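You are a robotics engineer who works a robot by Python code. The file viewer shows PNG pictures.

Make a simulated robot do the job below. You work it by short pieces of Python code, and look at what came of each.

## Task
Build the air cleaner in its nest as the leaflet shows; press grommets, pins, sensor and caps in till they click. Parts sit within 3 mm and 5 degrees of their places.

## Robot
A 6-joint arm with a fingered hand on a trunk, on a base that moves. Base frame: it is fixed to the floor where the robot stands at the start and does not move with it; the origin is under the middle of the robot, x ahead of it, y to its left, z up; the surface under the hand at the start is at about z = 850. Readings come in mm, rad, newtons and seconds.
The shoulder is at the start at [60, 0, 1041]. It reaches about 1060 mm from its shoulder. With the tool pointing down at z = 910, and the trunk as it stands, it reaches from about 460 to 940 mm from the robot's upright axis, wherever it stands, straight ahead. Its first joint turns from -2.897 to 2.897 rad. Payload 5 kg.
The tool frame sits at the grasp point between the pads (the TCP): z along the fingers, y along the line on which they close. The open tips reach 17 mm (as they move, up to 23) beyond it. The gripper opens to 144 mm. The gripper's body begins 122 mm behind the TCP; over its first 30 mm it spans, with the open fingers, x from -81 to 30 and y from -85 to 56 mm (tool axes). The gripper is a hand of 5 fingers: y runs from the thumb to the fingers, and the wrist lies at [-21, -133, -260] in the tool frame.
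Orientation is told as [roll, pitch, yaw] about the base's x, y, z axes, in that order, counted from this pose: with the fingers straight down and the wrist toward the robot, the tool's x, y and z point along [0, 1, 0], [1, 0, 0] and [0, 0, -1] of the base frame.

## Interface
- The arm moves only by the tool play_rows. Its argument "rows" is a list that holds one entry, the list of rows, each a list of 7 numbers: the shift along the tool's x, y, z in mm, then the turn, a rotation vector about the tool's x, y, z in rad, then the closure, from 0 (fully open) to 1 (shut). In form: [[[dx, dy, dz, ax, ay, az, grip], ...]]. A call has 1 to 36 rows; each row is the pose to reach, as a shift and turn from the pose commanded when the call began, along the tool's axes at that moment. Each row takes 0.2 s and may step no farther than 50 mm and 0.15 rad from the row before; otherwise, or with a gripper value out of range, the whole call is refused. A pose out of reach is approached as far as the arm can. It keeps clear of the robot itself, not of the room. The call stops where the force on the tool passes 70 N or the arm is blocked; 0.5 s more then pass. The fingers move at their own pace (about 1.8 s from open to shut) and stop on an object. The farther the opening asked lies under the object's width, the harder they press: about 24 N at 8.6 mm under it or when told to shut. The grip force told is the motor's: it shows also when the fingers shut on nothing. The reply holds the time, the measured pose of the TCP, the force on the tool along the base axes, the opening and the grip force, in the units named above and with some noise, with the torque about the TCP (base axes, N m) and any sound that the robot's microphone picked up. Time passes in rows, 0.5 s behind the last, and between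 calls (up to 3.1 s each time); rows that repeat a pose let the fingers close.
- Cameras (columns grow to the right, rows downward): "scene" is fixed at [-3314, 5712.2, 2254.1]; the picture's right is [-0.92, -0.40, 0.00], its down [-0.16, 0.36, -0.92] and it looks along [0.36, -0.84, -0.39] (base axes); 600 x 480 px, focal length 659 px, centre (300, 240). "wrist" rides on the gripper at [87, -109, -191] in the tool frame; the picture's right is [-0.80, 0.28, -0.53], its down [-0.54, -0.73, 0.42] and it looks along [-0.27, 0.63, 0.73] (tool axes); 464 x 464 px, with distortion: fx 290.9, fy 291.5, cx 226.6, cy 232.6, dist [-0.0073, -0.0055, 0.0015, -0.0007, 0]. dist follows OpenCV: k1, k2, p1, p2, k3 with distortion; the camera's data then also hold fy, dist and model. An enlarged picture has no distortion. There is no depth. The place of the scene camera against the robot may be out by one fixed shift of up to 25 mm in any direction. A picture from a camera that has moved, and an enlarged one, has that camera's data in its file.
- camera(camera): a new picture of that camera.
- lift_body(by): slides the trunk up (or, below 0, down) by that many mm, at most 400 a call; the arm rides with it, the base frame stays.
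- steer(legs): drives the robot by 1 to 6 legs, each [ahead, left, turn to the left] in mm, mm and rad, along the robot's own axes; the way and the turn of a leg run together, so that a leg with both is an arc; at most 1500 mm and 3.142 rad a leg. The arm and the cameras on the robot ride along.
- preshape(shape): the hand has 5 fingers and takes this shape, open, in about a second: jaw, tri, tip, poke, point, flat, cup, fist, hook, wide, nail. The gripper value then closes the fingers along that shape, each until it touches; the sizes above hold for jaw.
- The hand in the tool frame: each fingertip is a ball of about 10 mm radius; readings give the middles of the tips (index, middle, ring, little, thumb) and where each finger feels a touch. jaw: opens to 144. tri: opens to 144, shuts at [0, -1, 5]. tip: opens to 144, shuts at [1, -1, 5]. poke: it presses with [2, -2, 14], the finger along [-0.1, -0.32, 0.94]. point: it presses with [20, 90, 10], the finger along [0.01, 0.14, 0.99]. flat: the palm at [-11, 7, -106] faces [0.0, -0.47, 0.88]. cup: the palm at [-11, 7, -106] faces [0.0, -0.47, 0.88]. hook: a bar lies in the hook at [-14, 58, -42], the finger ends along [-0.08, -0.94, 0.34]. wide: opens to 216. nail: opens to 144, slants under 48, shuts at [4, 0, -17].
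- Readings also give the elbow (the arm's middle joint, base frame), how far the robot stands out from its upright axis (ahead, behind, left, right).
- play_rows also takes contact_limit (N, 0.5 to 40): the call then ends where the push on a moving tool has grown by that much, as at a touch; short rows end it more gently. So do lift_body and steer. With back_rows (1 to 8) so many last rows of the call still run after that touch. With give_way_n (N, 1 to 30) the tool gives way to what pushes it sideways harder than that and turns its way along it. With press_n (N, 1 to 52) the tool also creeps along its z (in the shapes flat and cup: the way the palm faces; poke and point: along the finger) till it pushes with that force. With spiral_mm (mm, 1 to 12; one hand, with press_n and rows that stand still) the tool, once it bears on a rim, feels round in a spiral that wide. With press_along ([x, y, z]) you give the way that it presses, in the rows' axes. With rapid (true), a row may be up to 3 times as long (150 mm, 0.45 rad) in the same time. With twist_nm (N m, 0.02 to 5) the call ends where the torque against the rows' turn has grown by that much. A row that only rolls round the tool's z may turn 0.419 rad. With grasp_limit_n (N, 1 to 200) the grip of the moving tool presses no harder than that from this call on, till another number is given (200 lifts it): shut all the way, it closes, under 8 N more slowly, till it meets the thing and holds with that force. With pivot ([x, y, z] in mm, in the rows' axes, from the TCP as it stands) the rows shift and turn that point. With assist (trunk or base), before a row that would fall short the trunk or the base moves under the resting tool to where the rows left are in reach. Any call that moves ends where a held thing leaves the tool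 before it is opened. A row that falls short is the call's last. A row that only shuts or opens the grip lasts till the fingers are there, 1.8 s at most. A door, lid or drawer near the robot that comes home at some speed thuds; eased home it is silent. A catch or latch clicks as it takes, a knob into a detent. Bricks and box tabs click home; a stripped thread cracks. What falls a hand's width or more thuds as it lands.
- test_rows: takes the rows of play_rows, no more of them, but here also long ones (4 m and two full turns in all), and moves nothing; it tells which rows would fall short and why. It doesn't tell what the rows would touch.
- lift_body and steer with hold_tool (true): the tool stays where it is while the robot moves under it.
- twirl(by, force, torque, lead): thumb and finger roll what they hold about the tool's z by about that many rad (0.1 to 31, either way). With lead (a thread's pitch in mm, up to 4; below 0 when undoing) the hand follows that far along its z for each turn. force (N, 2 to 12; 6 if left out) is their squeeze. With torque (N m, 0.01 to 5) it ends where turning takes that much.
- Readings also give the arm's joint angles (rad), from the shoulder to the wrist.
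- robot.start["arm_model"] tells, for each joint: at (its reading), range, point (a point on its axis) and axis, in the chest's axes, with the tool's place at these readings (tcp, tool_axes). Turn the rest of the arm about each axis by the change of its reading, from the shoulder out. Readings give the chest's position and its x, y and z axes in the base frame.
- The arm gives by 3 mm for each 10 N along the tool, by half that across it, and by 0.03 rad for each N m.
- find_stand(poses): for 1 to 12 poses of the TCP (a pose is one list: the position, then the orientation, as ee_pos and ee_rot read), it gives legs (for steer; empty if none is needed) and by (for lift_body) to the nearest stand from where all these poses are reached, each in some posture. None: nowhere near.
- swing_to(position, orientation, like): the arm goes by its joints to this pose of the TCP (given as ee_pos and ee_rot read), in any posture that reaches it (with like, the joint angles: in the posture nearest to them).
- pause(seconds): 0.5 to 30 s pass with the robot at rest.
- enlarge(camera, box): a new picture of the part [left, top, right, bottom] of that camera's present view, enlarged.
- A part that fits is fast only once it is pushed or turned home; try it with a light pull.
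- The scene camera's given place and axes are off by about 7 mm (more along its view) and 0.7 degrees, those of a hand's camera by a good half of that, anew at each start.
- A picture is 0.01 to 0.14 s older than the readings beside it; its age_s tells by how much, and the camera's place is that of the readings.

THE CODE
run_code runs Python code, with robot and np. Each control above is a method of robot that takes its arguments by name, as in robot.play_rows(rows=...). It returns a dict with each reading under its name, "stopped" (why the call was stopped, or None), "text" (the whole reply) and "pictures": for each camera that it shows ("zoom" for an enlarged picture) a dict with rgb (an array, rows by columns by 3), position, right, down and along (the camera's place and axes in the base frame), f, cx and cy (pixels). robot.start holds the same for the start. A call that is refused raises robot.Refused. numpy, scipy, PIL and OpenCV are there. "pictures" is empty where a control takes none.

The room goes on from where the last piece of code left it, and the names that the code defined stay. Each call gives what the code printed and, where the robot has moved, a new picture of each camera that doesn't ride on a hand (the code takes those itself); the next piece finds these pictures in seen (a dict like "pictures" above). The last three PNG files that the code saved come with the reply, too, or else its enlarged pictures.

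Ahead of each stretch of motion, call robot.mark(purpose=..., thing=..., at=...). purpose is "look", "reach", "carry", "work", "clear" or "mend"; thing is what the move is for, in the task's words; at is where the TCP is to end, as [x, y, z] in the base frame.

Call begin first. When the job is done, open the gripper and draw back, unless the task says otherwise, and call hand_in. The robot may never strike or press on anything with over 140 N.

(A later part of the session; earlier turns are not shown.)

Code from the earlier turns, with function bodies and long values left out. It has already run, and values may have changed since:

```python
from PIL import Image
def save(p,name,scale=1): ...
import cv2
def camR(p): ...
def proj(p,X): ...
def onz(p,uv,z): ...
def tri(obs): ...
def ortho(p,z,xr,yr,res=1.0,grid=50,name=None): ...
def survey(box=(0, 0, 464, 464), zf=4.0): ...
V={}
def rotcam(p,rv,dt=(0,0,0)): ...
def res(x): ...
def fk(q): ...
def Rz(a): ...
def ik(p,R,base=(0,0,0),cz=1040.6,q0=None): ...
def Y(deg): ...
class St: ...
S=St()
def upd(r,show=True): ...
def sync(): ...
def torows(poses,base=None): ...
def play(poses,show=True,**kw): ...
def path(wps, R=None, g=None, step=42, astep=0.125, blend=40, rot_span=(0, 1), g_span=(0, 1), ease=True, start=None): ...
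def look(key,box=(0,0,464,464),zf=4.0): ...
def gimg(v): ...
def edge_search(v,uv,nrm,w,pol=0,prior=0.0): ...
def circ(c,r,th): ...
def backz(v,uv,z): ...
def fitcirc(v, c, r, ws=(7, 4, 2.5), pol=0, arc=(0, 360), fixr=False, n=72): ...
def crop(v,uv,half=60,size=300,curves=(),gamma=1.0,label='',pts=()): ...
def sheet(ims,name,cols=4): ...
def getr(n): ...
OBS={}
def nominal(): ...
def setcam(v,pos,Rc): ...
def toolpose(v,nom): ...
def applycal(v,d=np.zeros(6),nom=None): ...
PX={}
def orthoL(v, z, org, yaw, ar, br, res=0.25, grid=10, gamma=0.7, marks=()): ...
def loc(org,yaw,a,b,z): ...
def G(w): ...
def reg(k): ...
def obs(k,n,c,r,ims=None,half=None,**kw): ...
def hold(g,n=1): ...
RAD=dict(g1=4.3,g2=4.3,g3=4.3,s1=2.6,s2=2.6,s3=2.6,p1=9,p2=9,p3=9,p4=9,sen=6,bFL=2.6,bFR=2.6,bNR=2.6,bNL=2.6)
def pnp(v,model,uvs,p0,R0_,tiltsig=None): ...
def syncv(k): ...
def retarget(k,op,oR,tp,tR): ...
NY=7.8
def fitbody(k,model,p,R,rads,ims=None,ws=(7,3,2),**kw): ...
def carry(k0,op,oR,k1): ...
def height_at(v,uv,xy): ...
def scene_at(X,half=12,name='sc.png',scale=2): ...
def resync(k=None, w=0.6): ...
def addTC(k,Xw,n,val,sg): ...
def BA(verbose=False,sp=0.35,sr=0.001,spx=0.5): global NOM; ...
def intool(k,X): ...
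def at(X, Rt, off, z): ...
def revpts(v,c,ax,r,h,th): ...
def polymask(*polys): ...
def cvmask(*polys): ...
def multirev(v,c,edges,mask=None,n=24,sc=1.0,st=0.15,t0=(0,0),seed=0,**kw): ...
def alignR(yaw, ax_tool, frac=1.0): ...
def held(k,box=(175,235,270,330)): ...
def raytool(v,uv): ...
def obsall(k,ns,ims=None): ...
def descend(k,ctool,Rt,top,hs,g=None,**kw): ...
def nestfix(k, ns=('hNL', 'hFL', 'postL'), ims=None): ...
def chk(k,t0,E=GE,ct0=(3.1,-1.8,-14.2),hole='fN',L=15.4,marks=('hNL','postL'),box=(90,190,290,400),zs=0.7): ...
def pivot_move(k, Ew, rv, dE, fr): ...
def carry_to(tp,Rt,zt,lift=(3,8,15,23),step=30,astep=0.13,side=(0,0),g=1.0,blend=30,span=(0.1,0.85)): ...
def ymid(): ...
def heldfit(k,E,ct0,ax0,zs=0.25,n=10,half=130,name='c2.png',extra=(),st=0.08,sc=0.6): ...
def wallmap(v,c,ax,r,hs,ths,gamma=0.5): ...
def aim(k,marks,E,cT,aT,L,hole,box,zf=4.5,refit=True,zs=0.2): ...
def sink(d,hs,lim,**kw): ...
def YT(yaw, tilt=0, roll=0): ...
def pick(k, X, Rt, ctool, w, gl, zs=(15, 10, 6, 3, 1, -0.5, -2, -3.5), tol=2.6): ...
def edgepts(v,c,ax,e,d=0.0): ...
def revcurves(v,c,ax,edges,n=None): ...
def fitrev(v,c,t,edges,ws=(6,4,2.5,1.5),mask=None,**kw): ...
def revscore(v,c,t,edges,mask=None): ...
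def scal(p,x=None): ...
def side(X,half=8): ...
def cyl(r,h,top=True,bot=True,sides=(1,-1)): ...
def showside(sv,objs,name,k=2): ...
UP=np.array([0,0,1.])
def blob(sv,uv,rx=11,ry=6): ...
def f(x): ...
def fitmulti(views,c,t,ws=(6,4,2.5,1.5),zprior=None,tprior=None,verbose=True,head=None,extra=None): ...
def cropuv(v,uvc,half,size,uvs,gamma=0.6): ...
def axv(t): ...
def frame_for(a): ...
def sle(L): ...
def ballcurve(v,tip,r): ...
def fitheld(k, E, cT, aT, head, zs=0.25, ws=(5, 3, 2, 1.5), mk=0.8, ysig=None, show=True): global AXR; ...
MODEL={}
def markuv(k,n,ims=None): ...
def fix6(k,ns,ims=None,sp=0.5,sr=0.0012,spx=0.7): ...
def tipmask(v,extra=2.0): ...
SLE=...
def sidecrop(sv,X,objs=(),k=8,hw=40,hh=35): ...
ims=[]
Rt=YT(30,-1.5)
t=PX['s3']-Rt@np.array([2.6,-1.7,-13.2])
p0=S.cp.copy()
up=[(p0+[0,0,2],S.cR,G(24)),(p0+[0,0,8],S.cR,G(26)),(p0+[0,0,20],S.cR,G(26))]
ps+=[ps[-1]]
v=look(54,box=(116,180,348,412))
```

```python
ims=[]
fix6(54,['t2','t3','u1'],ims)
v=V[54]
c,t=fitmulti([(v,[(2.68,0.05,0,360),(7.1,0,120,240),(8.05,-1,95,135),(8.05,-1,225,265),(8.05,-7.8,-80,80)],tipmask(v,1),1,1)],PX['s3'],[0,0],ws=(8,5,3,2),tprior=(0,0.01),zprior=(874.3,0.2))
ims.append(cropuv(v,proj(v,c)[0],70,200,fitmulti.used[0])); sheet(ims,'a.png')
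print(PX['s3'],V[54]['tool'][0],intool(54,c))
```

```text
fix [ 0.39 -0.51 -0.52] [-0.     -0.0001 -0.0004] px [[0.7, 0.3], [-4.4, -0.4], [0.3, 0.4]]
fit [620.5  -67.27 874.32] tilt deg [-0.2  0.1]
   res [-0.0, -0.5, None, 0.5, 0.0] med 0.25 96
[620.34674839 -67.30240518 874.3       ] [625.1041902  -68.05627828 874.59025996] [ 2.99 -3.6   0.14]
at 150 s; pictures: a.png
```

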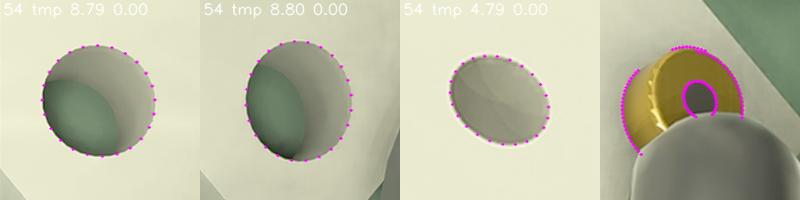

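```python
PX['s3']=c.copy()
Rt=YT(30,-1.5)
r=pick(54,PX['s3'],Rt,(2.6,-1.7,-13.2),26,6,zs=(7,4,2,.5,-1,-2.5,-4))
v=held(55); save(v,'a.png',1.3)
```

```text
ee_pos: [623.2, -69.0, 861.2] | ee_rot: [0.004, -0.024, 0.525] | wrist_force: [-1.0, -0.3, -0.1] | width: 26.6 | gripper_force: 0.1 | fingertips: [[3.0, 22.5, -16.0], [-13.1, -5.7, -67.9], [-34.8, -9.6, -79.2], [-51.8, -11.9, -88.3], [3.7, -25.5, -17.9]] | touch: [[8.6, 17.8, -5.4], -, -, -, -] | joint angles: [0.094, 0.288, 0.0, 1.752, 0.405, 0.661, -1.059] | joints allow a turn about the tool's z of: [0.175, -1.571] | stopped in row 7: the force on the tool changed by as much as was asked; the commanded pose now lies on the row's line, as far along as the tool got
from aim [-0.37 -0.5   0.03]
ee_pos: [623.3, -69.0, 861.0] | ee_rot: [0.004, -0.024, 0.525] | wrist_force: [-0.3, 0.7, 1.6] | mean force: [0.48, -0.1, 1.61] | width: 10.0 | gripper_force: 3.9 | fingertips: [[5.0, 13.5, -15.9], [-12.2, -4.6, -76.2], [-34.9, -9.9, -86.7], [-51.5, -10.8, -94.5], [3.5, -17.5, -16.8]] | touch: [[3.4, 5.5, -13.5], -, -, -, [2.7, -9.6, -13.1]] | joint angles: [0.094, 0.288, 0.0, 1.751, 0.405, 0.66, -1.059] | joints allow a turn about the tool's z of: [0.175, -1.571]
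at 153 s; pictures: scene, a.png
```

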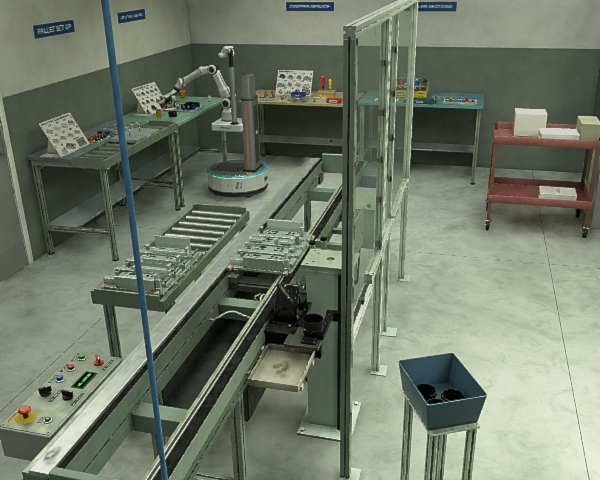

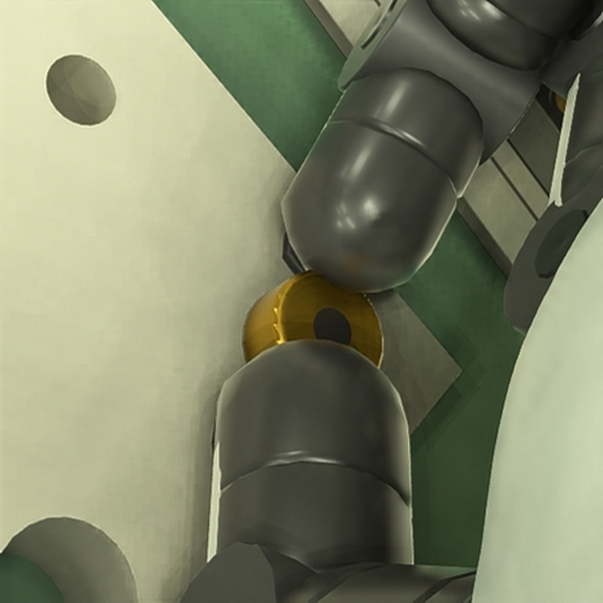

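```python
robot.mark(purpose='carry',thing='brass sleeve',at=[611,-70,879])
p0=S.cp.copy(); sh=Rz(np.radians(NY))@[-12,0,0]
ps=[(np.r_[p0[:2],z],S.cR,1.0) for z in (863,867,872,877,881)]+[(np.r_[p0[:2]+sh[:2]*f,z],S.cR,1.0) for f,z in ((0.15,882),(0.55,882),(0.9,881),(1,879),(1,879))]
r=play(ps)
v=held(56); ims=[]
cT,aT=fitheld(56,SLE,np.array([2.8,-1.8,-13.2]),S.R.T@UP,(8.05,7.8))
p,Rt_=v['tool']; print('top',p+Rt_@cT,'bottom',p+Rt_@(cT-20.7*aT))
```

```text
ee_pos: [611.9, -69.5, 878.8] | ee_rot: [0.002, -0.024, 0.525] | wrist_force: [0.0, -0.5, -1.1] | width: 10.2 | gripper_force: 3.4 | fingertips: [[5.7, 13.4, -17.0], [-12.2, -4.6, -76.2], [-35.2, -7.9, -87.0], [-52.1, -10.0, -95.6], [3.2, -18.0, -18.8]] | touch: [[2.6, 6.0, -8.3], -, -, -, [2.5, -10.3, -7.5]] | joint angles: [0.096, 0.239, 0.0, 1.77, 0.374, 0.691, -1.044] | joints allow a turn about the tool's z of: [0.175, -1.571]
fit [607.54 -69.53 891.2 ] tilt deg [0.8 2.2]
   res [-0.6, 0.4, 0.5, None, 0.3, None, -0.3, -0.0] med 0.45 88
in tool [  3.22  -2.63 -12.43] [ 0.029  0.054 -0.998] world tilt [0.8 2.2]
top [607.54126021 -69.52644543 891.20408531] bottom [607.23878596 -70.33453551 870.52207623]
at 156 s; pictures: scene, c2.png
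```

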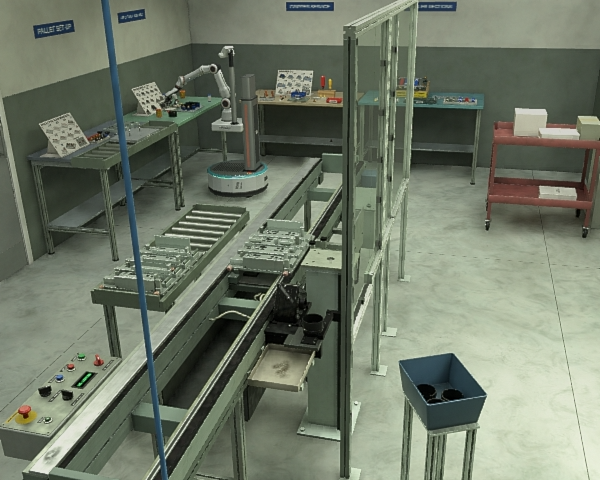

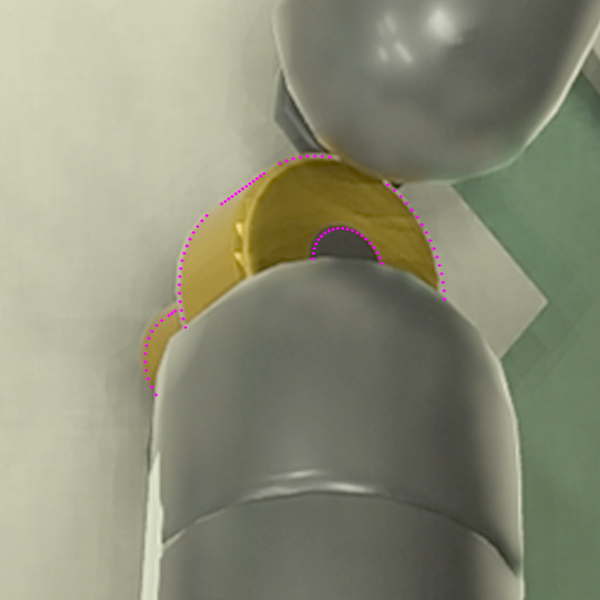

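```python
resync(56,0.5); p0=S.cp.copy()
r=play([(p0+[0,0,-h],S.cR,1.0) for h in (1.5,2.8,3.8,4.5,4.5)],contact_limit=1.5)
v=held(57)
cT,aT=fitheld(57,SLE,cT,aT,(8.05,7.8))
p,Rt_=v['tool']; print('top',p+Rt_@cT,'bottom',p+Rt_@(cT-20.7*aT))
```

```text
ee_pos: [610.4, -70.0, 877.9] | ee_rot: [0.004, -0.024, 0.525] | wrist_force: [-0.9, -0.6, 2.1] | width: 8.4 | gripper_force: 3.1 | fingertips: [[4.3, 12.3, -17.1], [-12.2, -4.6, -76.2], [-35.2, -7.9, -87.0], [-52.1, -10.0, -95.6], [2.5, -16.9, -17.8]] | touch: [[2.8, 6.1, -8.2], -, -, -, [1.8, -10.0, -7.7]] | joint angles: [0.096, 0.243, 0.0, 1.77, 0.375, 0.689, -1.045] | joints allow a turn about the tool's z of: [0.175, -1.571] | stopped in row 3: the force on the tool changed by as much as was asked; the commanded pose now lies on the row's line, as far along as the tool got
fit [606.69 -68.92 889.46] tilt deg [1.8 4.3]
   res [-0.3, 0.4, 0.1, None, -0.0, None, -0.7, 0.6] med 0.34 85
in tool [  3.76  -2.55 -12.19] [ 0.078  0.118 -0.99 ] world tilt [2.6 6.4]
top [606.68711813 -68.92069544 889.46406947] bottom [605.75143343 -71.2350999  868.91515159]
at 157 s; pictures: scene, c2.png
```

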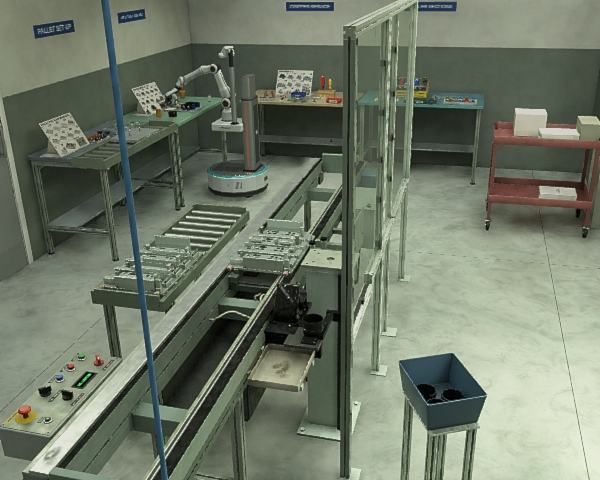

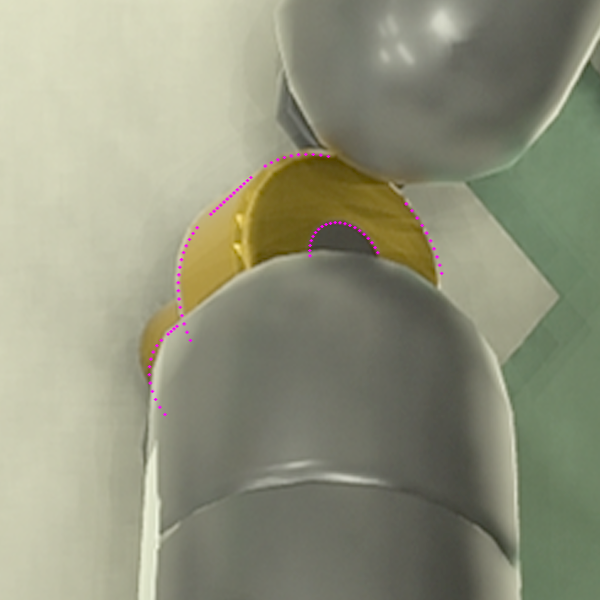

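```python
ims=[]
# mark for the empty second pocket, from the hover picture
c2,r2=obs(54,'tmp',np.array([614.7,-25.6,866.]),4.77,ims,ws=(9,4,2)); OBS.pop((54,'tmp')); PX['u2']=c2; RAD['u2']=4.77; print(c2,r2)
c2,r2=obs(54,'tmp',PX['t3'],8.75,ims,ws=(9,4,2)); OBS.pop((54,'tmp')); PX['t3']=c2; print(c2)
v=look(58,box=(116,180,348,412)); reg(58); fix6(58,['t2','t3','u1','u2'],ims); sheet(ims,'b.png',6)
print(v['tool'][0],V[57]['tool'][0],V[56]['tool'][0],S.cp)
cT,aT=fitheld(58,SLE,np.array([3.22,-2.63,-12.43]),np.array([0.029,0.054,-0.998]),(8.05,7.8))
p,Rt_=v['tool']; print('top',p+Rt_@cT,'bottom',p+Rt_@(cT-20.7*aT))
Image.fromarray(np.hstack([V[56]['rgb'],V[57]['rgb']])).save('a.png')
```

```text
[614.70472761 -25.53082467 866.        ] 4.778213511748518
[575.7932832  -73.53261188 866.        ]
fix [0.88 0.   0.09] [ 0.      0.     -0.0004] px [[0.4, -0.0], [-0.3, -0.2], [0.3, 0.3], [-0.1, -0.1]]
[611.87984599 -70.7134558  877.41098546] [611.00048264 -70.71827064 877.32285406] [611.65889086 -70.83999989 878.83180652] [610.4 -70.  877.9]
fit [607.55 -68.99 889.56] tilt deg [2.1 4.1]
   res [-0.2, 0.2, 0.1, None, 0.2, None, -0.8, 0.6] med 0.3 84
in tool [  3.7  -2.6 -12.2] [ 0.073  0.121 -0.99 ] world tilt [2.9 6.3]
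top [607.55474557 -68.98684388 889.55829383] bottom [606.51529176 -71.25924054 869.00967467]
at 157 s; pictures: b.png, c2.png, a.png
```

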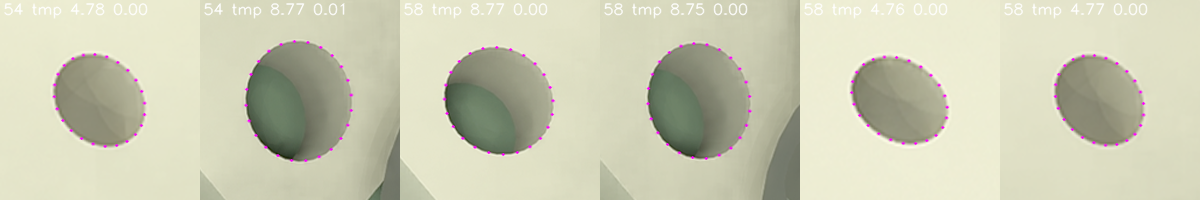

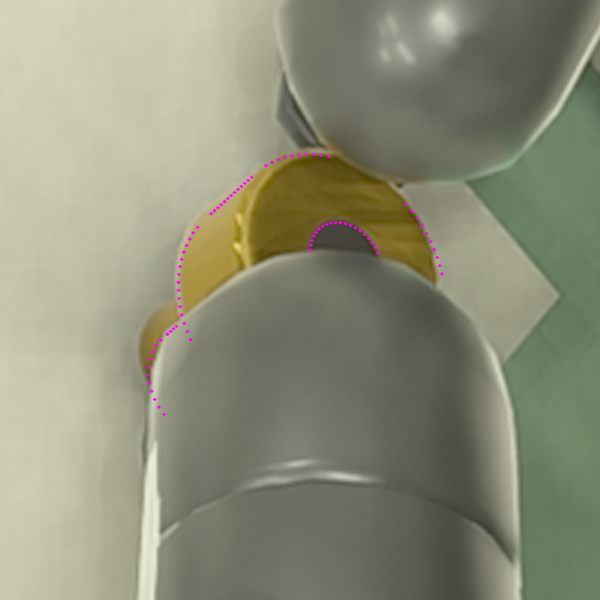

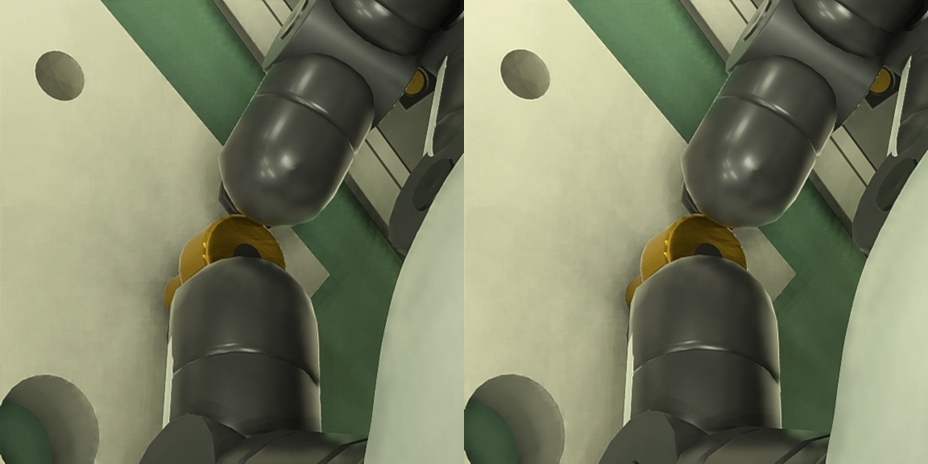

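```python
syncv(58); p0=S.cp.copy()
r=play([(p0+[0,0,-h],S.cR,1.0) for h in (1.3,2.3,3.0,3.0)])
v=look(59,box=(116,180,348,412)); reg(59); fix6(59,['t2','t3','u1','u2']); print(v['tool'][0])
vh=held(60); vh.update({k:v[k] for k in ('position','right','down','along','tool')})
cT,aT=fitheld(60,SLE,np.array([3.22,-2.63,-12.43]),np.array([0.0,0.03,-1]),(8.05,7.8),ws=(7,5,3,2,1.5))
p,Rt_=v['tool']; print('top',p+Rt_@cT,'bottom',p+Rt_@(cT-20.7*aT))
```

```text
ee_pos: [611.3, -71.1, 877.1] | ee_rot: [0.004, -0.024, 0.52] | wrist_force: [0.5, 0.1, 4.5] | width: 8.9 | gripper_force: 6.2 | fingertips: [[4.2, 13.0, -16.2], [-11.1, -4.0, -81.7], [-35.6, -7.2, -91.7], [-51.4, -8.5, -99.7], [2.5, -16.9, -17.8]] | touch: [[3.2, 6.1, -8.7], -, -, -, [3.4, -9.6, -9.1]] | joint angles: [0.096, 0.243, 0.0, 1.775, 0.382, 0.684, -1.049] | joints allow a turn about the tool's z of: [0.175, -1.571]
fix [-0.07  0.09 -0.48] [-0.0003  0.0001  0.0004] px [[0.4, 0.3], [-0.1, -0.4], [-0.2, 0.4], [-0.3, -0.2]]
[611.16578343 -71.18487982 876.01965101]
fit [607.31 -69.72 888.53] tilt deg [0.9 0.1]
   res [-0.7, 0.5, 0.3, None, 0.3, None, -0.1, 0.0] med 0.32 82
in tool [  3.24  -2.32 -12.55] [-0.006  0.045 -0.999] world tilt [1.3 0.1]
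top [607.31177421 -69.7217889  888.52709954] bottom [606.83148117 -69.76857534 867.83272519]
at 158 s; pictures: scene, c2.png
```

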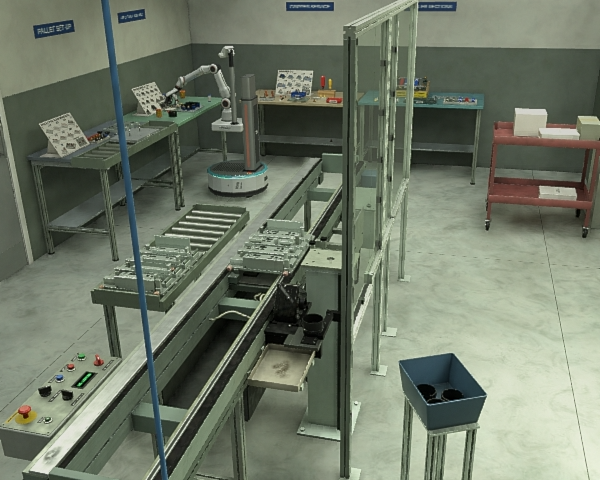

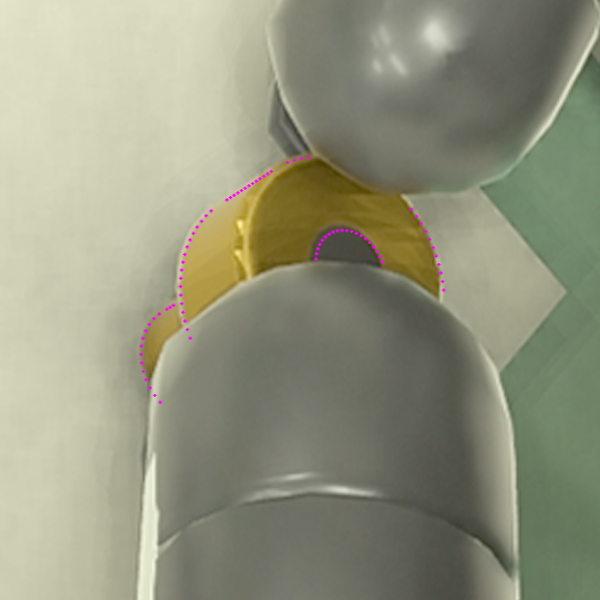

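```python
p0=S.cp.copy()
r=play([(p0+[0,0,0.9],S.cR,1.0)]+[(p0+[0,0,0.9],S.cR,G(23))]*3)
v=look(61,box=(116,180,348,412)); reg(61); fix6(61,['t2','t3','u1','u2']); print(v['tool'][0])
vh=held(62); vh.update({k:v[k] for k in ('position','right','down','along','tool')})
c,t=fitmulti([(vh,SLE,tipmask(vh,1),1,1)],[606.9,-69.2,886.8],[0,0],ws=(12,8,5,3,2),tprior=(0,0.02),zprior=(886.8,0.15),head=(8.05,7.8))
Image.fromarray(cropuv(vh,proj(vh,c)[0],130,600,fitmulti.used[0])).save('c2.png'); print(intool(61,c))
```

```text
ee_pos: [610.6, -69.4, 875.0] | ee_rot: [0.004, -0.023, 0.523] | wrist_force: [-0.5, 0.3, -0.5] | mean force: [-0.06, -0.02, 0.04] | width: 23.9 | gripper_force: 0.1 | fingertips: [[4.0, 21.4, -16.2], [-12.2, -4.4, -67.9], [-34.4, -10.5, -78.7], [-51.2, -11.8, -87.8], [1.9, -22.7, -18.0]] | joint angles: [0.094, 0.243, 0.0, 1.777, 0.382, 0.682, -1.047] | joints allow a turn about the tool's z of: [0.175, -1.571]
fix [-0.07 -0.89 -0.44] [-0.0002 -0.      0.0001] px [[0.4, 0.2], [-0.2, -0.1], [0.1, 0.3], [-0.2, -0.1]]
[610.88682037 -70.22537677 874.89994515]
fit [608.48 -69.58 886.79] tilt deg [0.  0.2]
   res [-0.3, -0.0, 0.8, None, 1.0, None, -0.3, -0.2] med 0.27 137
[  1.8   -1.5  -11.92]
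at 160 s; pictures: scene, c2.png
```

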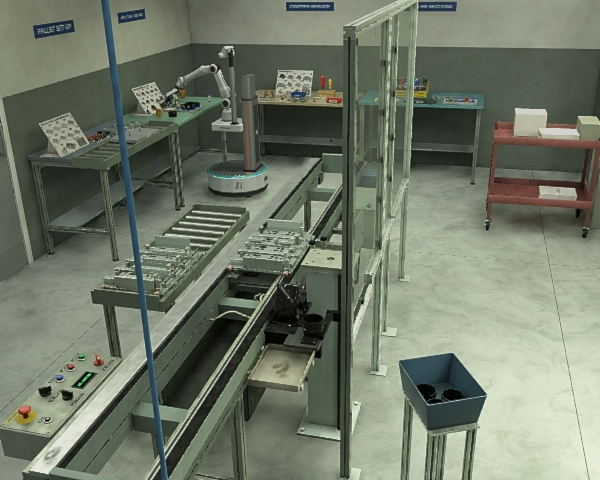

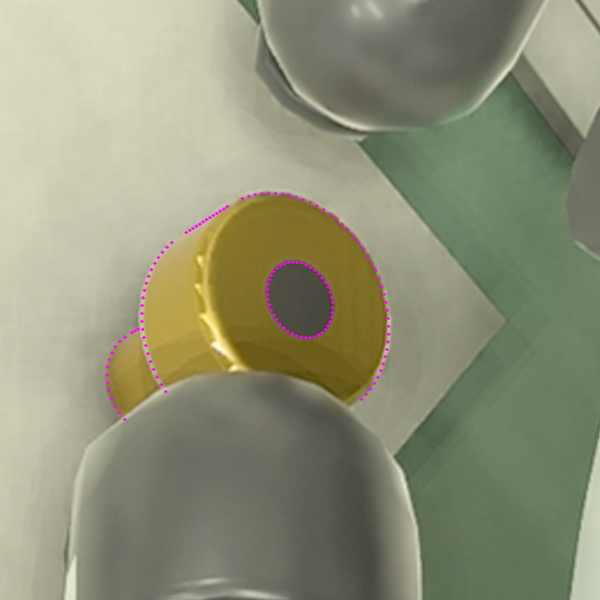

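```python
robot.mark(purpose='reach',thing='brass sleeve',at=[612,-72,866.5])
syncv(61); Rt=S.cR; t=c-Rt@np.array([3.9,-1.4,-20.3]); p0=S.cp.copy(); print(t-p0)
r=play([(p0+(t-p0)*np.array([f,f,g]),Rt,G(23)) for f,g in ((0.6,0.3),(1,0.65),(1,0.9),(1,1),(1,1))])
v=look(63,box=(116,180,348,412)); reg(63); fix6(63,['t2','t3','u1','u2']); print(intool(63,c))
```

```text
[ 1.11217135 -1.7462697  -8.38858908]
ee_pos: [611.3, -72.3, 867.8] | ee_rot: [0.004, -0.023, 0.523] | wrist_force: [0.2, 0.0, 0.1] | width: 23.9 | gripper_force: 0.1 | fingertips: [[4.0, 21.4, -16.2], [-11.7, -4.6, -66.9], [-34.4, -10.5, -78.7], [-51.2, -11.8, -87.8], [1.9, -22.7, -18.0]] | joint angles: [0.098, 0.253, 0.0, 1.784, 0.401, 0.667, -1.065] | joints allow a turn about the tool's z of: [0.175, -1.571]
fix [-0.42  0.51 -0.75] [-0.0003 -0.      0.0001] px [[0.3, 0.1], [-0.4, -0.3], [-0.0, 0.4], [-0.3, -0.1]]
[  3.86  -1.18 -19.8 ]
at 161 s; pictures: scene, 724_zoom.png, 725_zoom.png, 726_zoom.png
```

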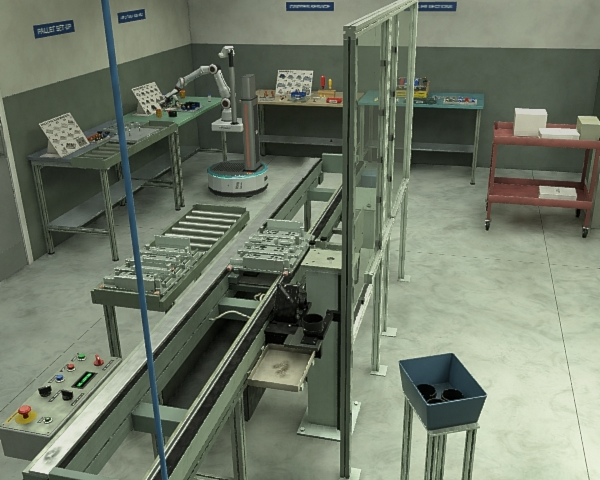

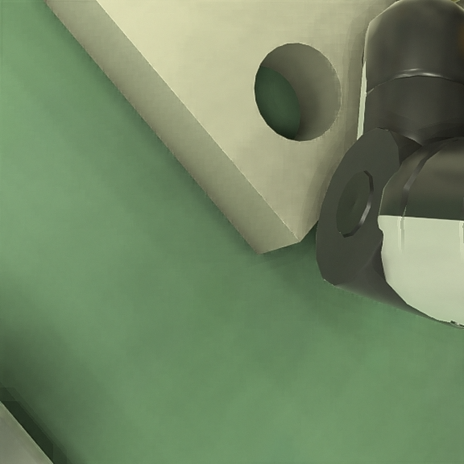

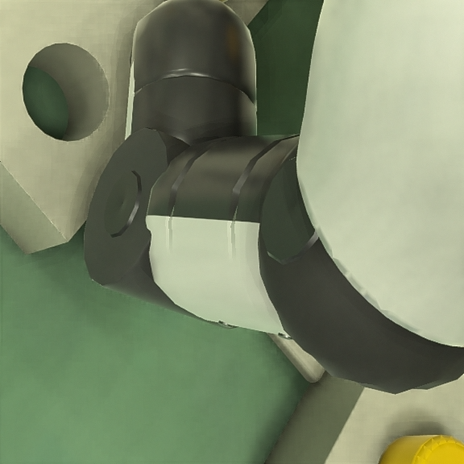

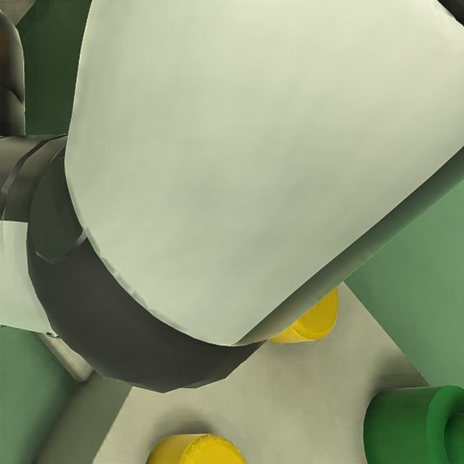

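```python
r=play(hold(1.0,2),grasp_limit_n=5)
v=look(64,box=(116,180,348,412)); reg(64); fix6(64,['t2','t3','u1','u2'])
vh=held(65); vh.update({k:v[k] for k in ('position','right','down','along','tool')})
DEEP=True
c,t=fitmulti([(vh,SLE,tipmask(vh,0.8),1,1)],c,[0,0],ws=(10,7,5,3,2,1.5),zprior=(886.8,0.15),head=(8.05,7.8))
Image.fromarray(cropuv(vh,proj(vh,c)[0],130,600,fitmulti.used[0])).save('c2.png')
cT=intool(64,c); aT=v['tool'][1].T@axv(t); print(cT,aT)
```

```text
ee_pos: [611.3, -72.3, 867.6] | ee_rot: [0.004, -0.023, 0.523] | wrist_force: [-0.3, -0.9, 0.5] | mean force: [-0.03, -0.02, -0.03] | width: 11.7 | gripper_force: 4.9 | fingertips: [[3.4, 15.0, -15.9], [-11.8, -5.0, -74.6], [-35.3, -9.8, -85.3], [-51.1, -11.1, -92.1], [2.6, -17.7, -18.8]] | touch: [[4.6, 7.1, -16.6], -, -, -, [4.7, -8.2, -17.5]] | joint angles: [0.098, 0.253, 0.0, 1.784, 0.403, 0.667, -1.065] | joints allow a turn about the tool's z of: [0.175, -1.571]
fix [-0.43  0.48 -0.76] [-0.0002 -0.      0.0001] px [[0.3, 0.1], [-0.4, -0.3], [0.0, 0.4], [-0.4, -0.1]]
fit [609.43 -68.25 886.8 ] tilt deg [2.4 2.9]
   res [-0.3, 0.0, 0.0, 0.2, 0.0, None, 0.0, 0.1] med 0.25 134
[  4.56   0.35 -19.99] [ 0.02693273  0.08340229 -0.99615194]
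at 163 s; pictures: scene, c2.png
```

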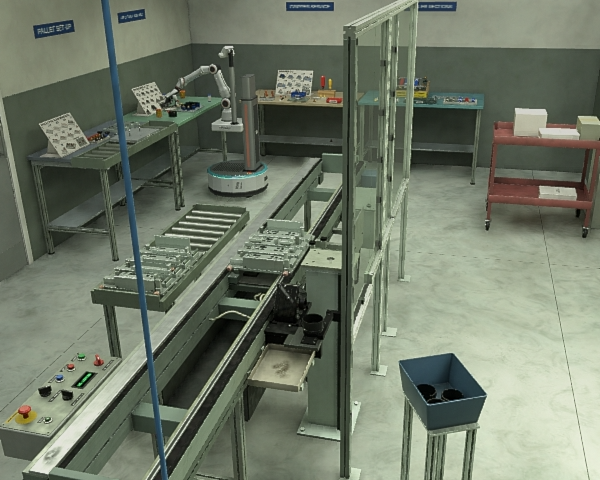

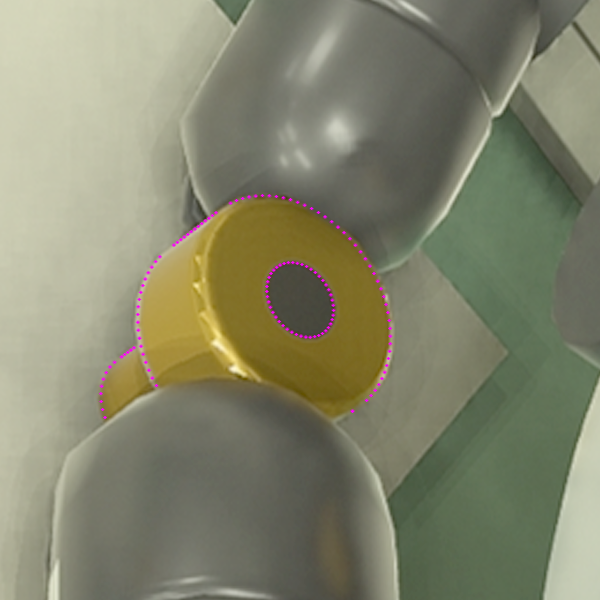

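```python
PX['GR']=np.array([440.35,-260.85,900.5])
Rt=alignR(NY,aT); tp=PX['GR']+[0,0,20.7+11]-Rt@cT
robot.mark(purpose='carry',thing='brass sleeve',at=[float(x) for x in (tp-[0,0,15]).round(0)])
syncv(64)
r=carry_to(tp,Rt,930,lift=(3,8,15),step=30)
v=look(66,box=(116,150,348,412)); reg(66); save(v,'a.png')
```

```text
ee_pos: [443.0, -265.4, 911.5] | ee_rot: [0.023, -0.085, 0.135] | wrist_force: [0.4, 0.3, 0.1] | width: 10.6 | gripper_force: 4.9 | fingertips: [[4.9, 15.3, -14.7], [-12.8, -3.7, -80.8], [-35.9, -6.3, -91.1], [-52.2, -8.9, -99.2], [2.6, -17.7, -18.8]] | touch: [[4.7, 6.9, -16.3], -, -, -, [4.9, -9.4, -17.0]] | joint angles: [0.555, -0.276, 0.0, 2.271, 0.503, 0.728, -1.206] | joints allow a turn about the tool's z of: [0.175, -1.571]
17 rows; off [ 0.8 -0.7 -0.6]
at 167 s; pictures: scene, a.png
```

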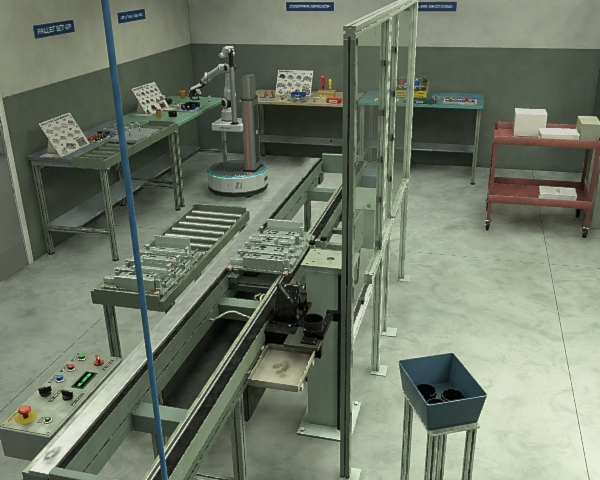

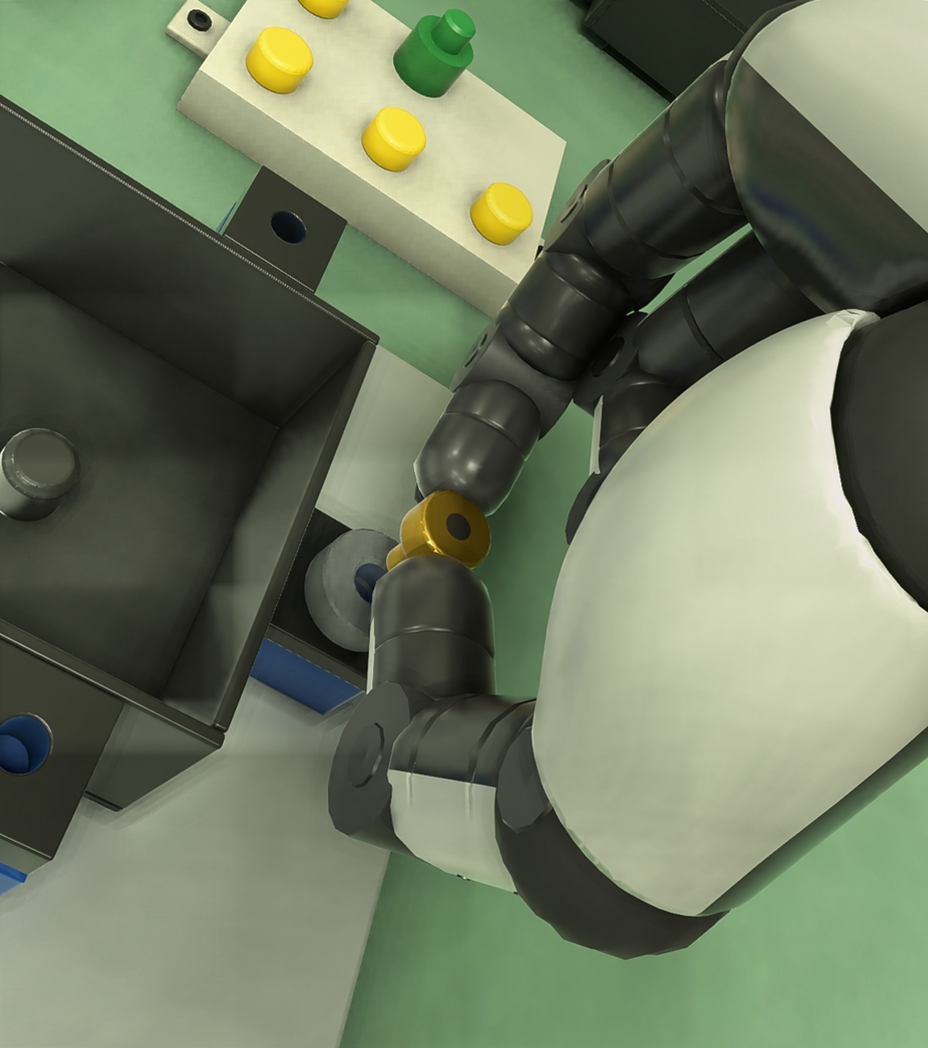

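```python
ims=[]
v=look(66,box=(96,150,348,412)); reg(66)
fix6(66,['hNR','hFR','postR'],ims)
vh=held(67); vh.update({k:v[k] for k in ('position','right','down','along','tool')})
GRE=[(4.37,-0.6,-100,80),(11.45,0,-80,60),(12.0,-0.6,-80,60),(12.0,-8.3,-70,70)]
cg,tg=fitmulti([(vh,GRE,tipmask(vh,1.5),1,1)],PX['GR'],[0,0],ws=(9,6,4,2.5,1.5),tprior=(0,0.002),zprior=(900.5,0.3))
ims.append(cropuv(vh,proj(vh,cg)[0],110,200,fitmulti.used[0])); sheet(ims,'b.png')
cT2,aT2=fitheld(67,SLE,cT,aT,(8.05,7.8))
p,Rt_=v['tool']; print('top',p+Rt_@cT2,'bottom',p+Rt_@(cT2-20.7*aT2),'grommet',cg)
```

```text
fix [-0.1   0.86 -0.61] [-0.0007  0.0001 -0.0001] px [[-0.4, -0.5], [-1.0, -0.3], [2.8, 2.8]]
fit [ 440.81 -261.22  900.49] tilt deg [ 0. -0.]
   res [-0.5, -0.0, 0.4, -0.0] med 0.23 114
fit [ 440.98 -261.84  931.02] tilt deg [ 1.4 -0.6]
   res [-0.3, 0.1, 0.0, None, 0.0, None, -0.0, -0.1] med 0.27 136
in tool [  4.66   0.11 -19.79] [ 0.014  0.107 -0.994] world tilt [ 1.3 -0.3]
top [ 440.97752488 -261.84170806  931.02335903] bottom [ 440.50343453 -261.72416191  910.3291226 ] grommet [ 440.81133742 -261.2189456   900.48758275]
at 167 s; pictures: b.png, c2.png
```

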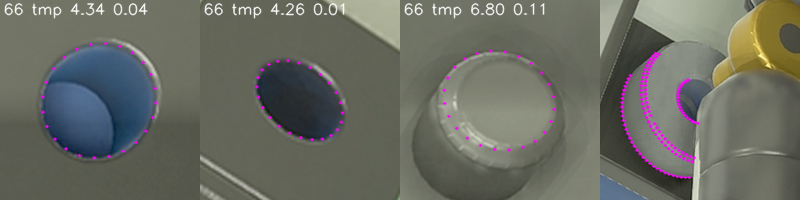

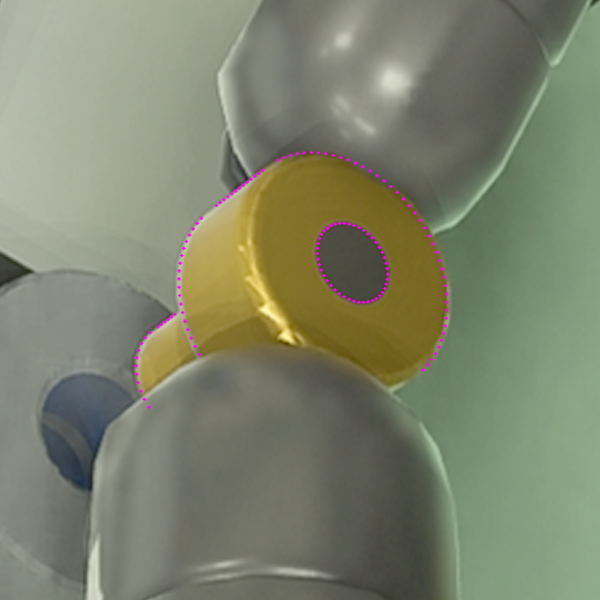

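```python
MODEL['GR']=GRE
fix6(66,['hNR','hFR','GR']); vh.update({k:v[k] for k in ('position','right','down','along','tool')})
cg,tg=fitmulti([(vh,GRE,tipmask(vh,1.5),1,1)],PX['GR'],[0,0],ws=(6,4,2.5,1.5),tprior=(0,0.002),zprior=(900.5,0.1)); PX['GR']=cg
cT,aT=cT2,aT2; bT=cT-20.7*aT
Rt=alignR(NY,aT,0.85)
r=descend(66,bT,Rt,cg,(7,4.5,2.8,2,2))
v=look(68,box=(96,150,348,412)); reg(68); MODEL['GR']=GRE[1:]; fix6(68,['hNR','hFR','GR'])
vh=held(69); vh.update({k:v[k] for k in ('position','right','down','along','tool')})
cT2,aT2=fitheld(69,SLE,cT,aT,(8.05,7.8))
p,Rt_=v['tool']; d=p+Rt_@(cT2-20.7*aT2)-cg; print('bottom from hole',d)
```

```text
fix [-0.11  0.98 -0.76] [0.0002 0.0004 0.0001] px [[0.4, -0.3], [-0.3, -0.2], [-1.2, 0.7]]
fit [ 440.7  -261.05  900.5 ] tilt deg [ 0. -0.]
   res [-0.5, -0.0, 0.5, -0.0] med 0.22 114
ee_pos: [441.9, -264.9, 903.7] | ee_rot: [0.018, -0.087, 0.137] | wrist_force: [-0.2, -0.7, -0.4] | width: 11.3 | gripper_force: 4.1 | fingertips: [[3.7, 14.8, -15.5], [-12.8, -3.7, -80.8], [-35.9, -6.3, -91.1], [-52.2, -8.9, -99.2], [4.0, -17.6, -17.7]] | touch: [[4.1, 7.0, -17.0], -, -, -, [4.8, -9.2, -16.7]] | joint angles: [0.55, -0.274, 0.0, 2.288, 0.522, 0.696, -1.215] | joints allow a turn about the tool's z of: [0.175, -1.571]
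from seat [-1.4   0.22  2.28]
fix [ 0.79 -0.05 -0.36] [-0.0001  0.0007 -0.0004] px [[0.3, -0.7], [-0.3, 0.3], [-0.1, 0.4]]
fit [ 440.99 -260.48  923.99] tilt deg [-0.   0.2]
   res [-0.2, 0.0, -0.3, 0.5, -0.0, None, 0.1, -0.2] med 0.25 137
in tool [  4.72   0.6  -20.1 ] [ 0.017  0.107 -0.994] world tilt [1.2 0.2]
bottom from hole [-0.14192426  0.5153407   2.79324968]
at 168 s; pictures: scene, c2.png
```

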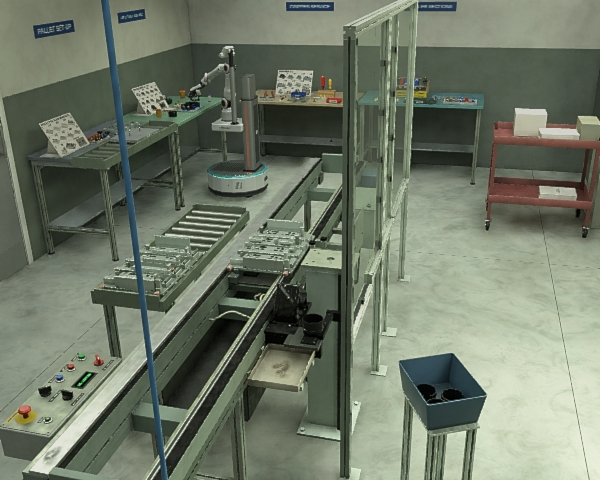

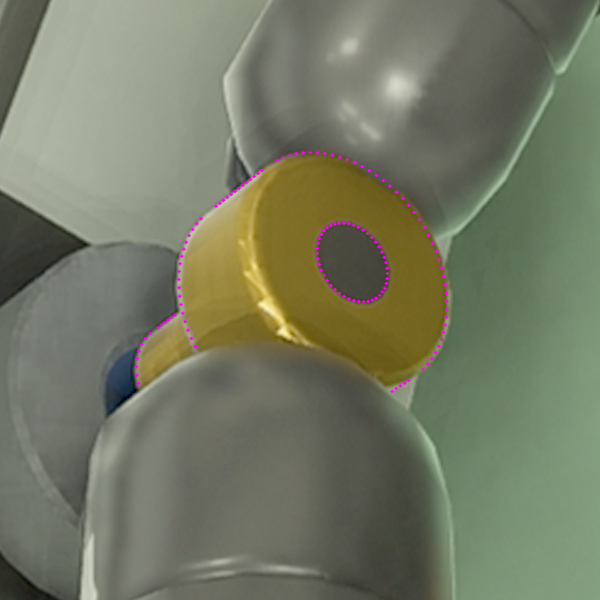

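```python
cT,aT=cT2,aT2
r=sink(d*0.9,(1,2.2,3.4,4.6,5.8,7,8),2.5)
v=look(70,box=(96,150,348,412)); reg(70); fix6(70,['hNR','hFR','GR'])
vh=held(71); vh.update({k:v[k] for k in ('position','right','down','along','tool')})
cT2,aT2=fitheld(71,SLE[:7],cT,aT,(8.05,7.8))
p,Rt_=v['tool']; d=p+Rt_@(cT2-20.7*aT2)-cg; print('bottom from hole',d)
```

```text
ee_pos: [443.7, -264.2, 894.9] | ee_rot: [0.018, -0.085, 0.137] | wrist_force: [0.7, 0.0, -0.8] | width: 11.7 | gripper_force: 4.7 | fingertips: [[3.7, 14.8, -15.5], [-12.8, -3.7, -80.8], [-35.9, -6.3, -91.1], [-52.2, -8.9, -99.2], [3.8, -16.9, -18.7]] | touch: [[3.8, 8.7, -16.6], -, -, -, [5.0, -7.5, -18.3]] | joint angles: [0.55, -0.262, 0.0, 2.3, 0.552, 0.677, -1.237] | joints allow a turn about the tool's z of: [0.175, -1.571]
sank [ 0.27  1.38 -8.52]
fix [-0.24 -1.   -0.38] [-0.      0.0004  0.0001] px [[0.3, -0.2], [-0.3, 0.1], [0.1, 0.7]]
fit [ 441.75 -260.93  915.24] tilt deg [-1.5  1.5]
   res [-0.2, 0.0, -0.5, 0.2, -0.0, None, -0.0] med 0.24 124
in tool [  4.74   0.84 -20.3 ] [ 0.046  0.085 -0.995] world tilt [-0.2  1.6]
bottom from hole [ 1.12546978 -0.4525623  -5.94864907]
at 170 s; pictures: scene, c2.png
```

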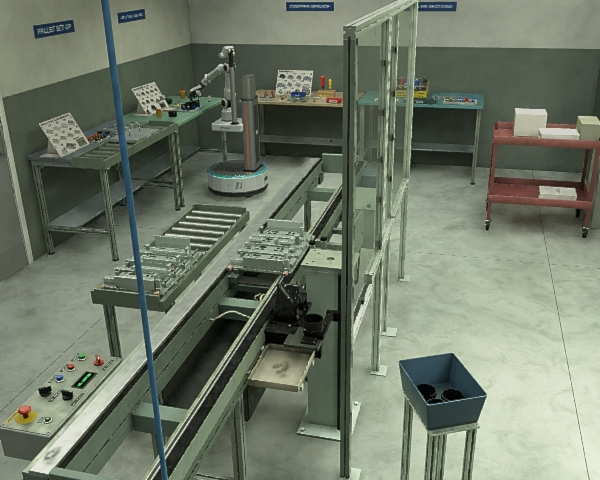

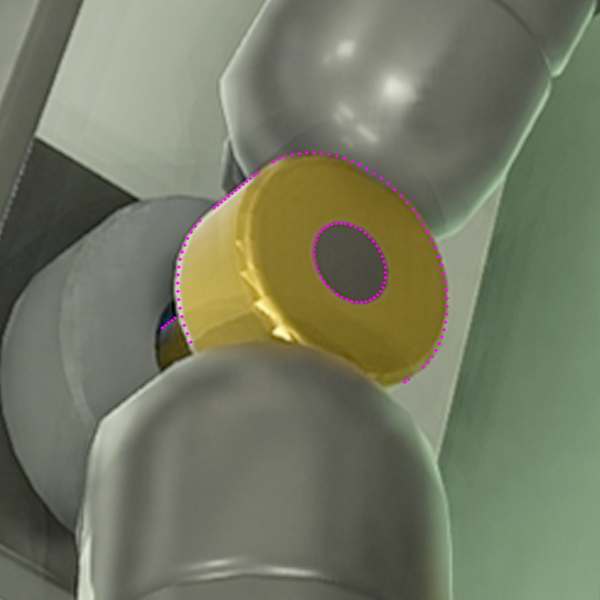

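```python
robot.mark(purpose='clear',thing='brass sleeve',at=[443,-265,896])
r=play([(S.cp+[-0.6,0,0.5],S.cR,G(20))]*3)
DEEP=False
v=look(72,box=(96,150,348,412)); reg(72); fix6(72,['hNR','hFR','GR'])
vh=held(73); vh.update({k:v[k] for k in ('position','right','down','along','tool')})
c,t=fitmulti([(vh,[(2.68,0.05,0,360),(7.1,0,120,240),(8.05,-1,95,135),(8.05,-1,225,265),(8.05,-7.8,-80,80)],tipmask(vh,1),1,1)],[*cg[:2],908.6],[0,0],ws=(10,7,5,3,2),tprior=(0,0.01),extra=lambda y:(y[:2]-cg[:2])/0.2)
Image.fromarray(cropuv(vh,proj(vh,c)[0],130,600,fitmulti.used[0])).save('c2.png')
```

```text
ee_pos: [441.6, -264.2, 897.1] | ee_rot: [0.018, -0.087, 0.137] | wrist_force: [0.3, 0.1, 0.1] | mean force: [0.09, -0.33, -0.46] | width: 20.8 | gripper_force: 0.0 | fingertips: [[4.2, 21.0, -16.7], [-11.9, -5.7, -67.1], [-35.6, -9.5, -78.5], [-51.8, -10.9, -88.7], [2.7, -20.7, -18.5]] | joint angles: [0.552, -0.265, 0.0, 2.3, 0.548, 0.681, -1.236] | joints allow a turn about the tool's z of: [0.175, -1.571]
fix [ 0.55 -0.77  0.09] [-0.0004  0.0004  0.0006] px [[0.2, 0.0], [-0.7, 0.6], [0.7, -0.5]]
fit [ 440.61 -261.29  908.76] tilt deg [-0.3  0.3]
   res [-0.3, -0.3, 1.2, 0.5, 0.2] med 0.26 110
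at 172 s; pictures: scene, c2.png
```

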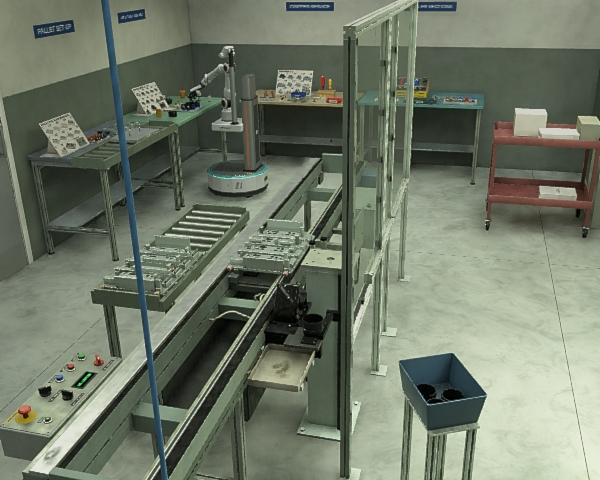

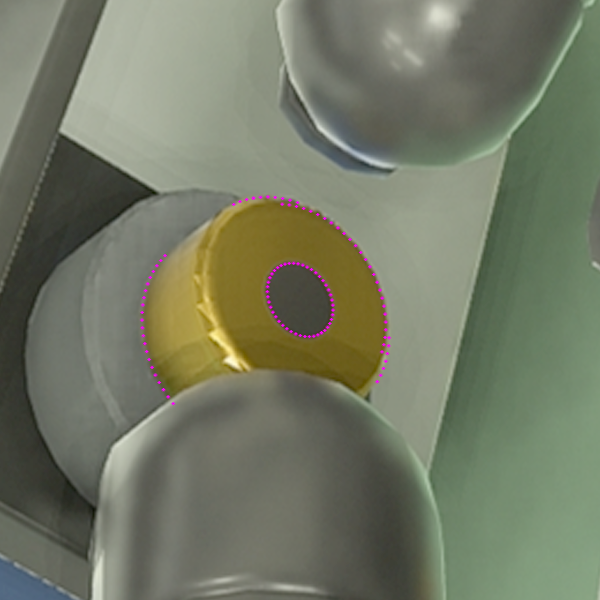

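```python
import os,glob
print([f for f in glob.glob('*.png') if 'zoom' not in f])
def vis(X,mg=30):
    out=[]
    for k,v in V.items():
        try:
            c=(np.array(X)-v['position'])@camR(v)
            if c[2]<50: continue
            u=proj(v,X)[0]; H,W=v['rgb'].shape[:2]
            if mg<u[0]<W-mg and mg<u[1]<H-mg: out.append((k,int(np.linalg.norm(c)),u.round().tolist()))
        except Exception as e: print(k,e)
    return out
for n,X in dict(in1=(442,-563,900),in2=(950,-440,900),orR=(836,-643,900),orL=(518,289,900),leaf=(740,80,980)).items(): print(n,vis(X))
```

```text
['za.png', 's3.png', 'sA.png', 'a.png', 'v0.png', 'v1.png', 'o0.png', 'c2.png', 'c.png', 'sc.png', 'sB.png', 'z0.png', 'v2.png', 'z3.png', 'z1.png', 'v.png', 'o1.png', 'w0.png', 'sc2.png', 'z2.png', 'o.png', 'zc.png', 'zb.png', 'b.png']
in1 [(0, 611, [1269.0, 1461.0]), (1, 474, [1243.0, 1261.0])]
in2 [(0, 868, [1202.0, 659.0]), (1, 833, [1255.0, 491.0]), (2, 561, [936.0, 446.0]), (4, 789, [1606.0, 799.0]), (5, 778, [1674.0, 774.0]), (6, 782, [1605.0, 914.0]), (41, 914, [965.0, 506.0])]
orR [(0, 873, [1397.0, 931.0]), (1, 793, [1453.0, 797.0]), (2, 485, [1188.0, 903.0])]
orL [(35, 460, [380.0, 49.0])]
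leaf [(0, 642, [379.0, 92.0]), (6, 446, [827.0, 201.0]), (35, 523, [1274.0, 321.0])]
at 172 s; pictures: none, as the robot has not moved
```

```python
def vc(k,X,half,size=300,gamma=0.75):
    v=V[k]; return crop(v,proj(v,X)[0],half,size,(),gamma,str(k))
sheet([vc(0,(442,-563,890),110),vc(1,(442,-563,890),140),vc(2,(950,-440,890),140),vc(4,(950,-440,890),100),vc(1,(836,-643,890),110),vc(2,(836,-643,890),170),vc(35,(518,289,890),170),vc(6,(950,-440,890),100)],'a.png')
# leaflet, rectified from view 35 and 6
def leafrect(k,res=0.4):
    v=V[k]; A=np.array([656,288,850.]); B=np.array([679,-130,849.]); T=np.array([826,-124,1112.])
    ex=(B-A)/np.linalg.norm(B-A); ey=(T-B); ey-=ex*(ey@ex); H=np.linalg.norm(ey); ey/=H
    us=np.arange(-10,430,res); vs=np.arange(H+10,-10,-res); UU,VV=np.meshgrid(us,vs)
    P=A+UU.ravel()[:,None]*ex+VV.ravel()[:,None]*ey
    uv=(proj(v,P)-0.5).reshape(*UU.shape,2).astype(np.float32)
    return cv2.remap(v['rgb'],uv[...,0],uv[...,1],cv2.INTER_CUBIC)
Image.fromarray(leafrect(35)).save('b.png'); Image.fromarray(leafrect(6)).save('c.png')
```

```text
at 172 s; pictures: a.png, b.png, c.png
```

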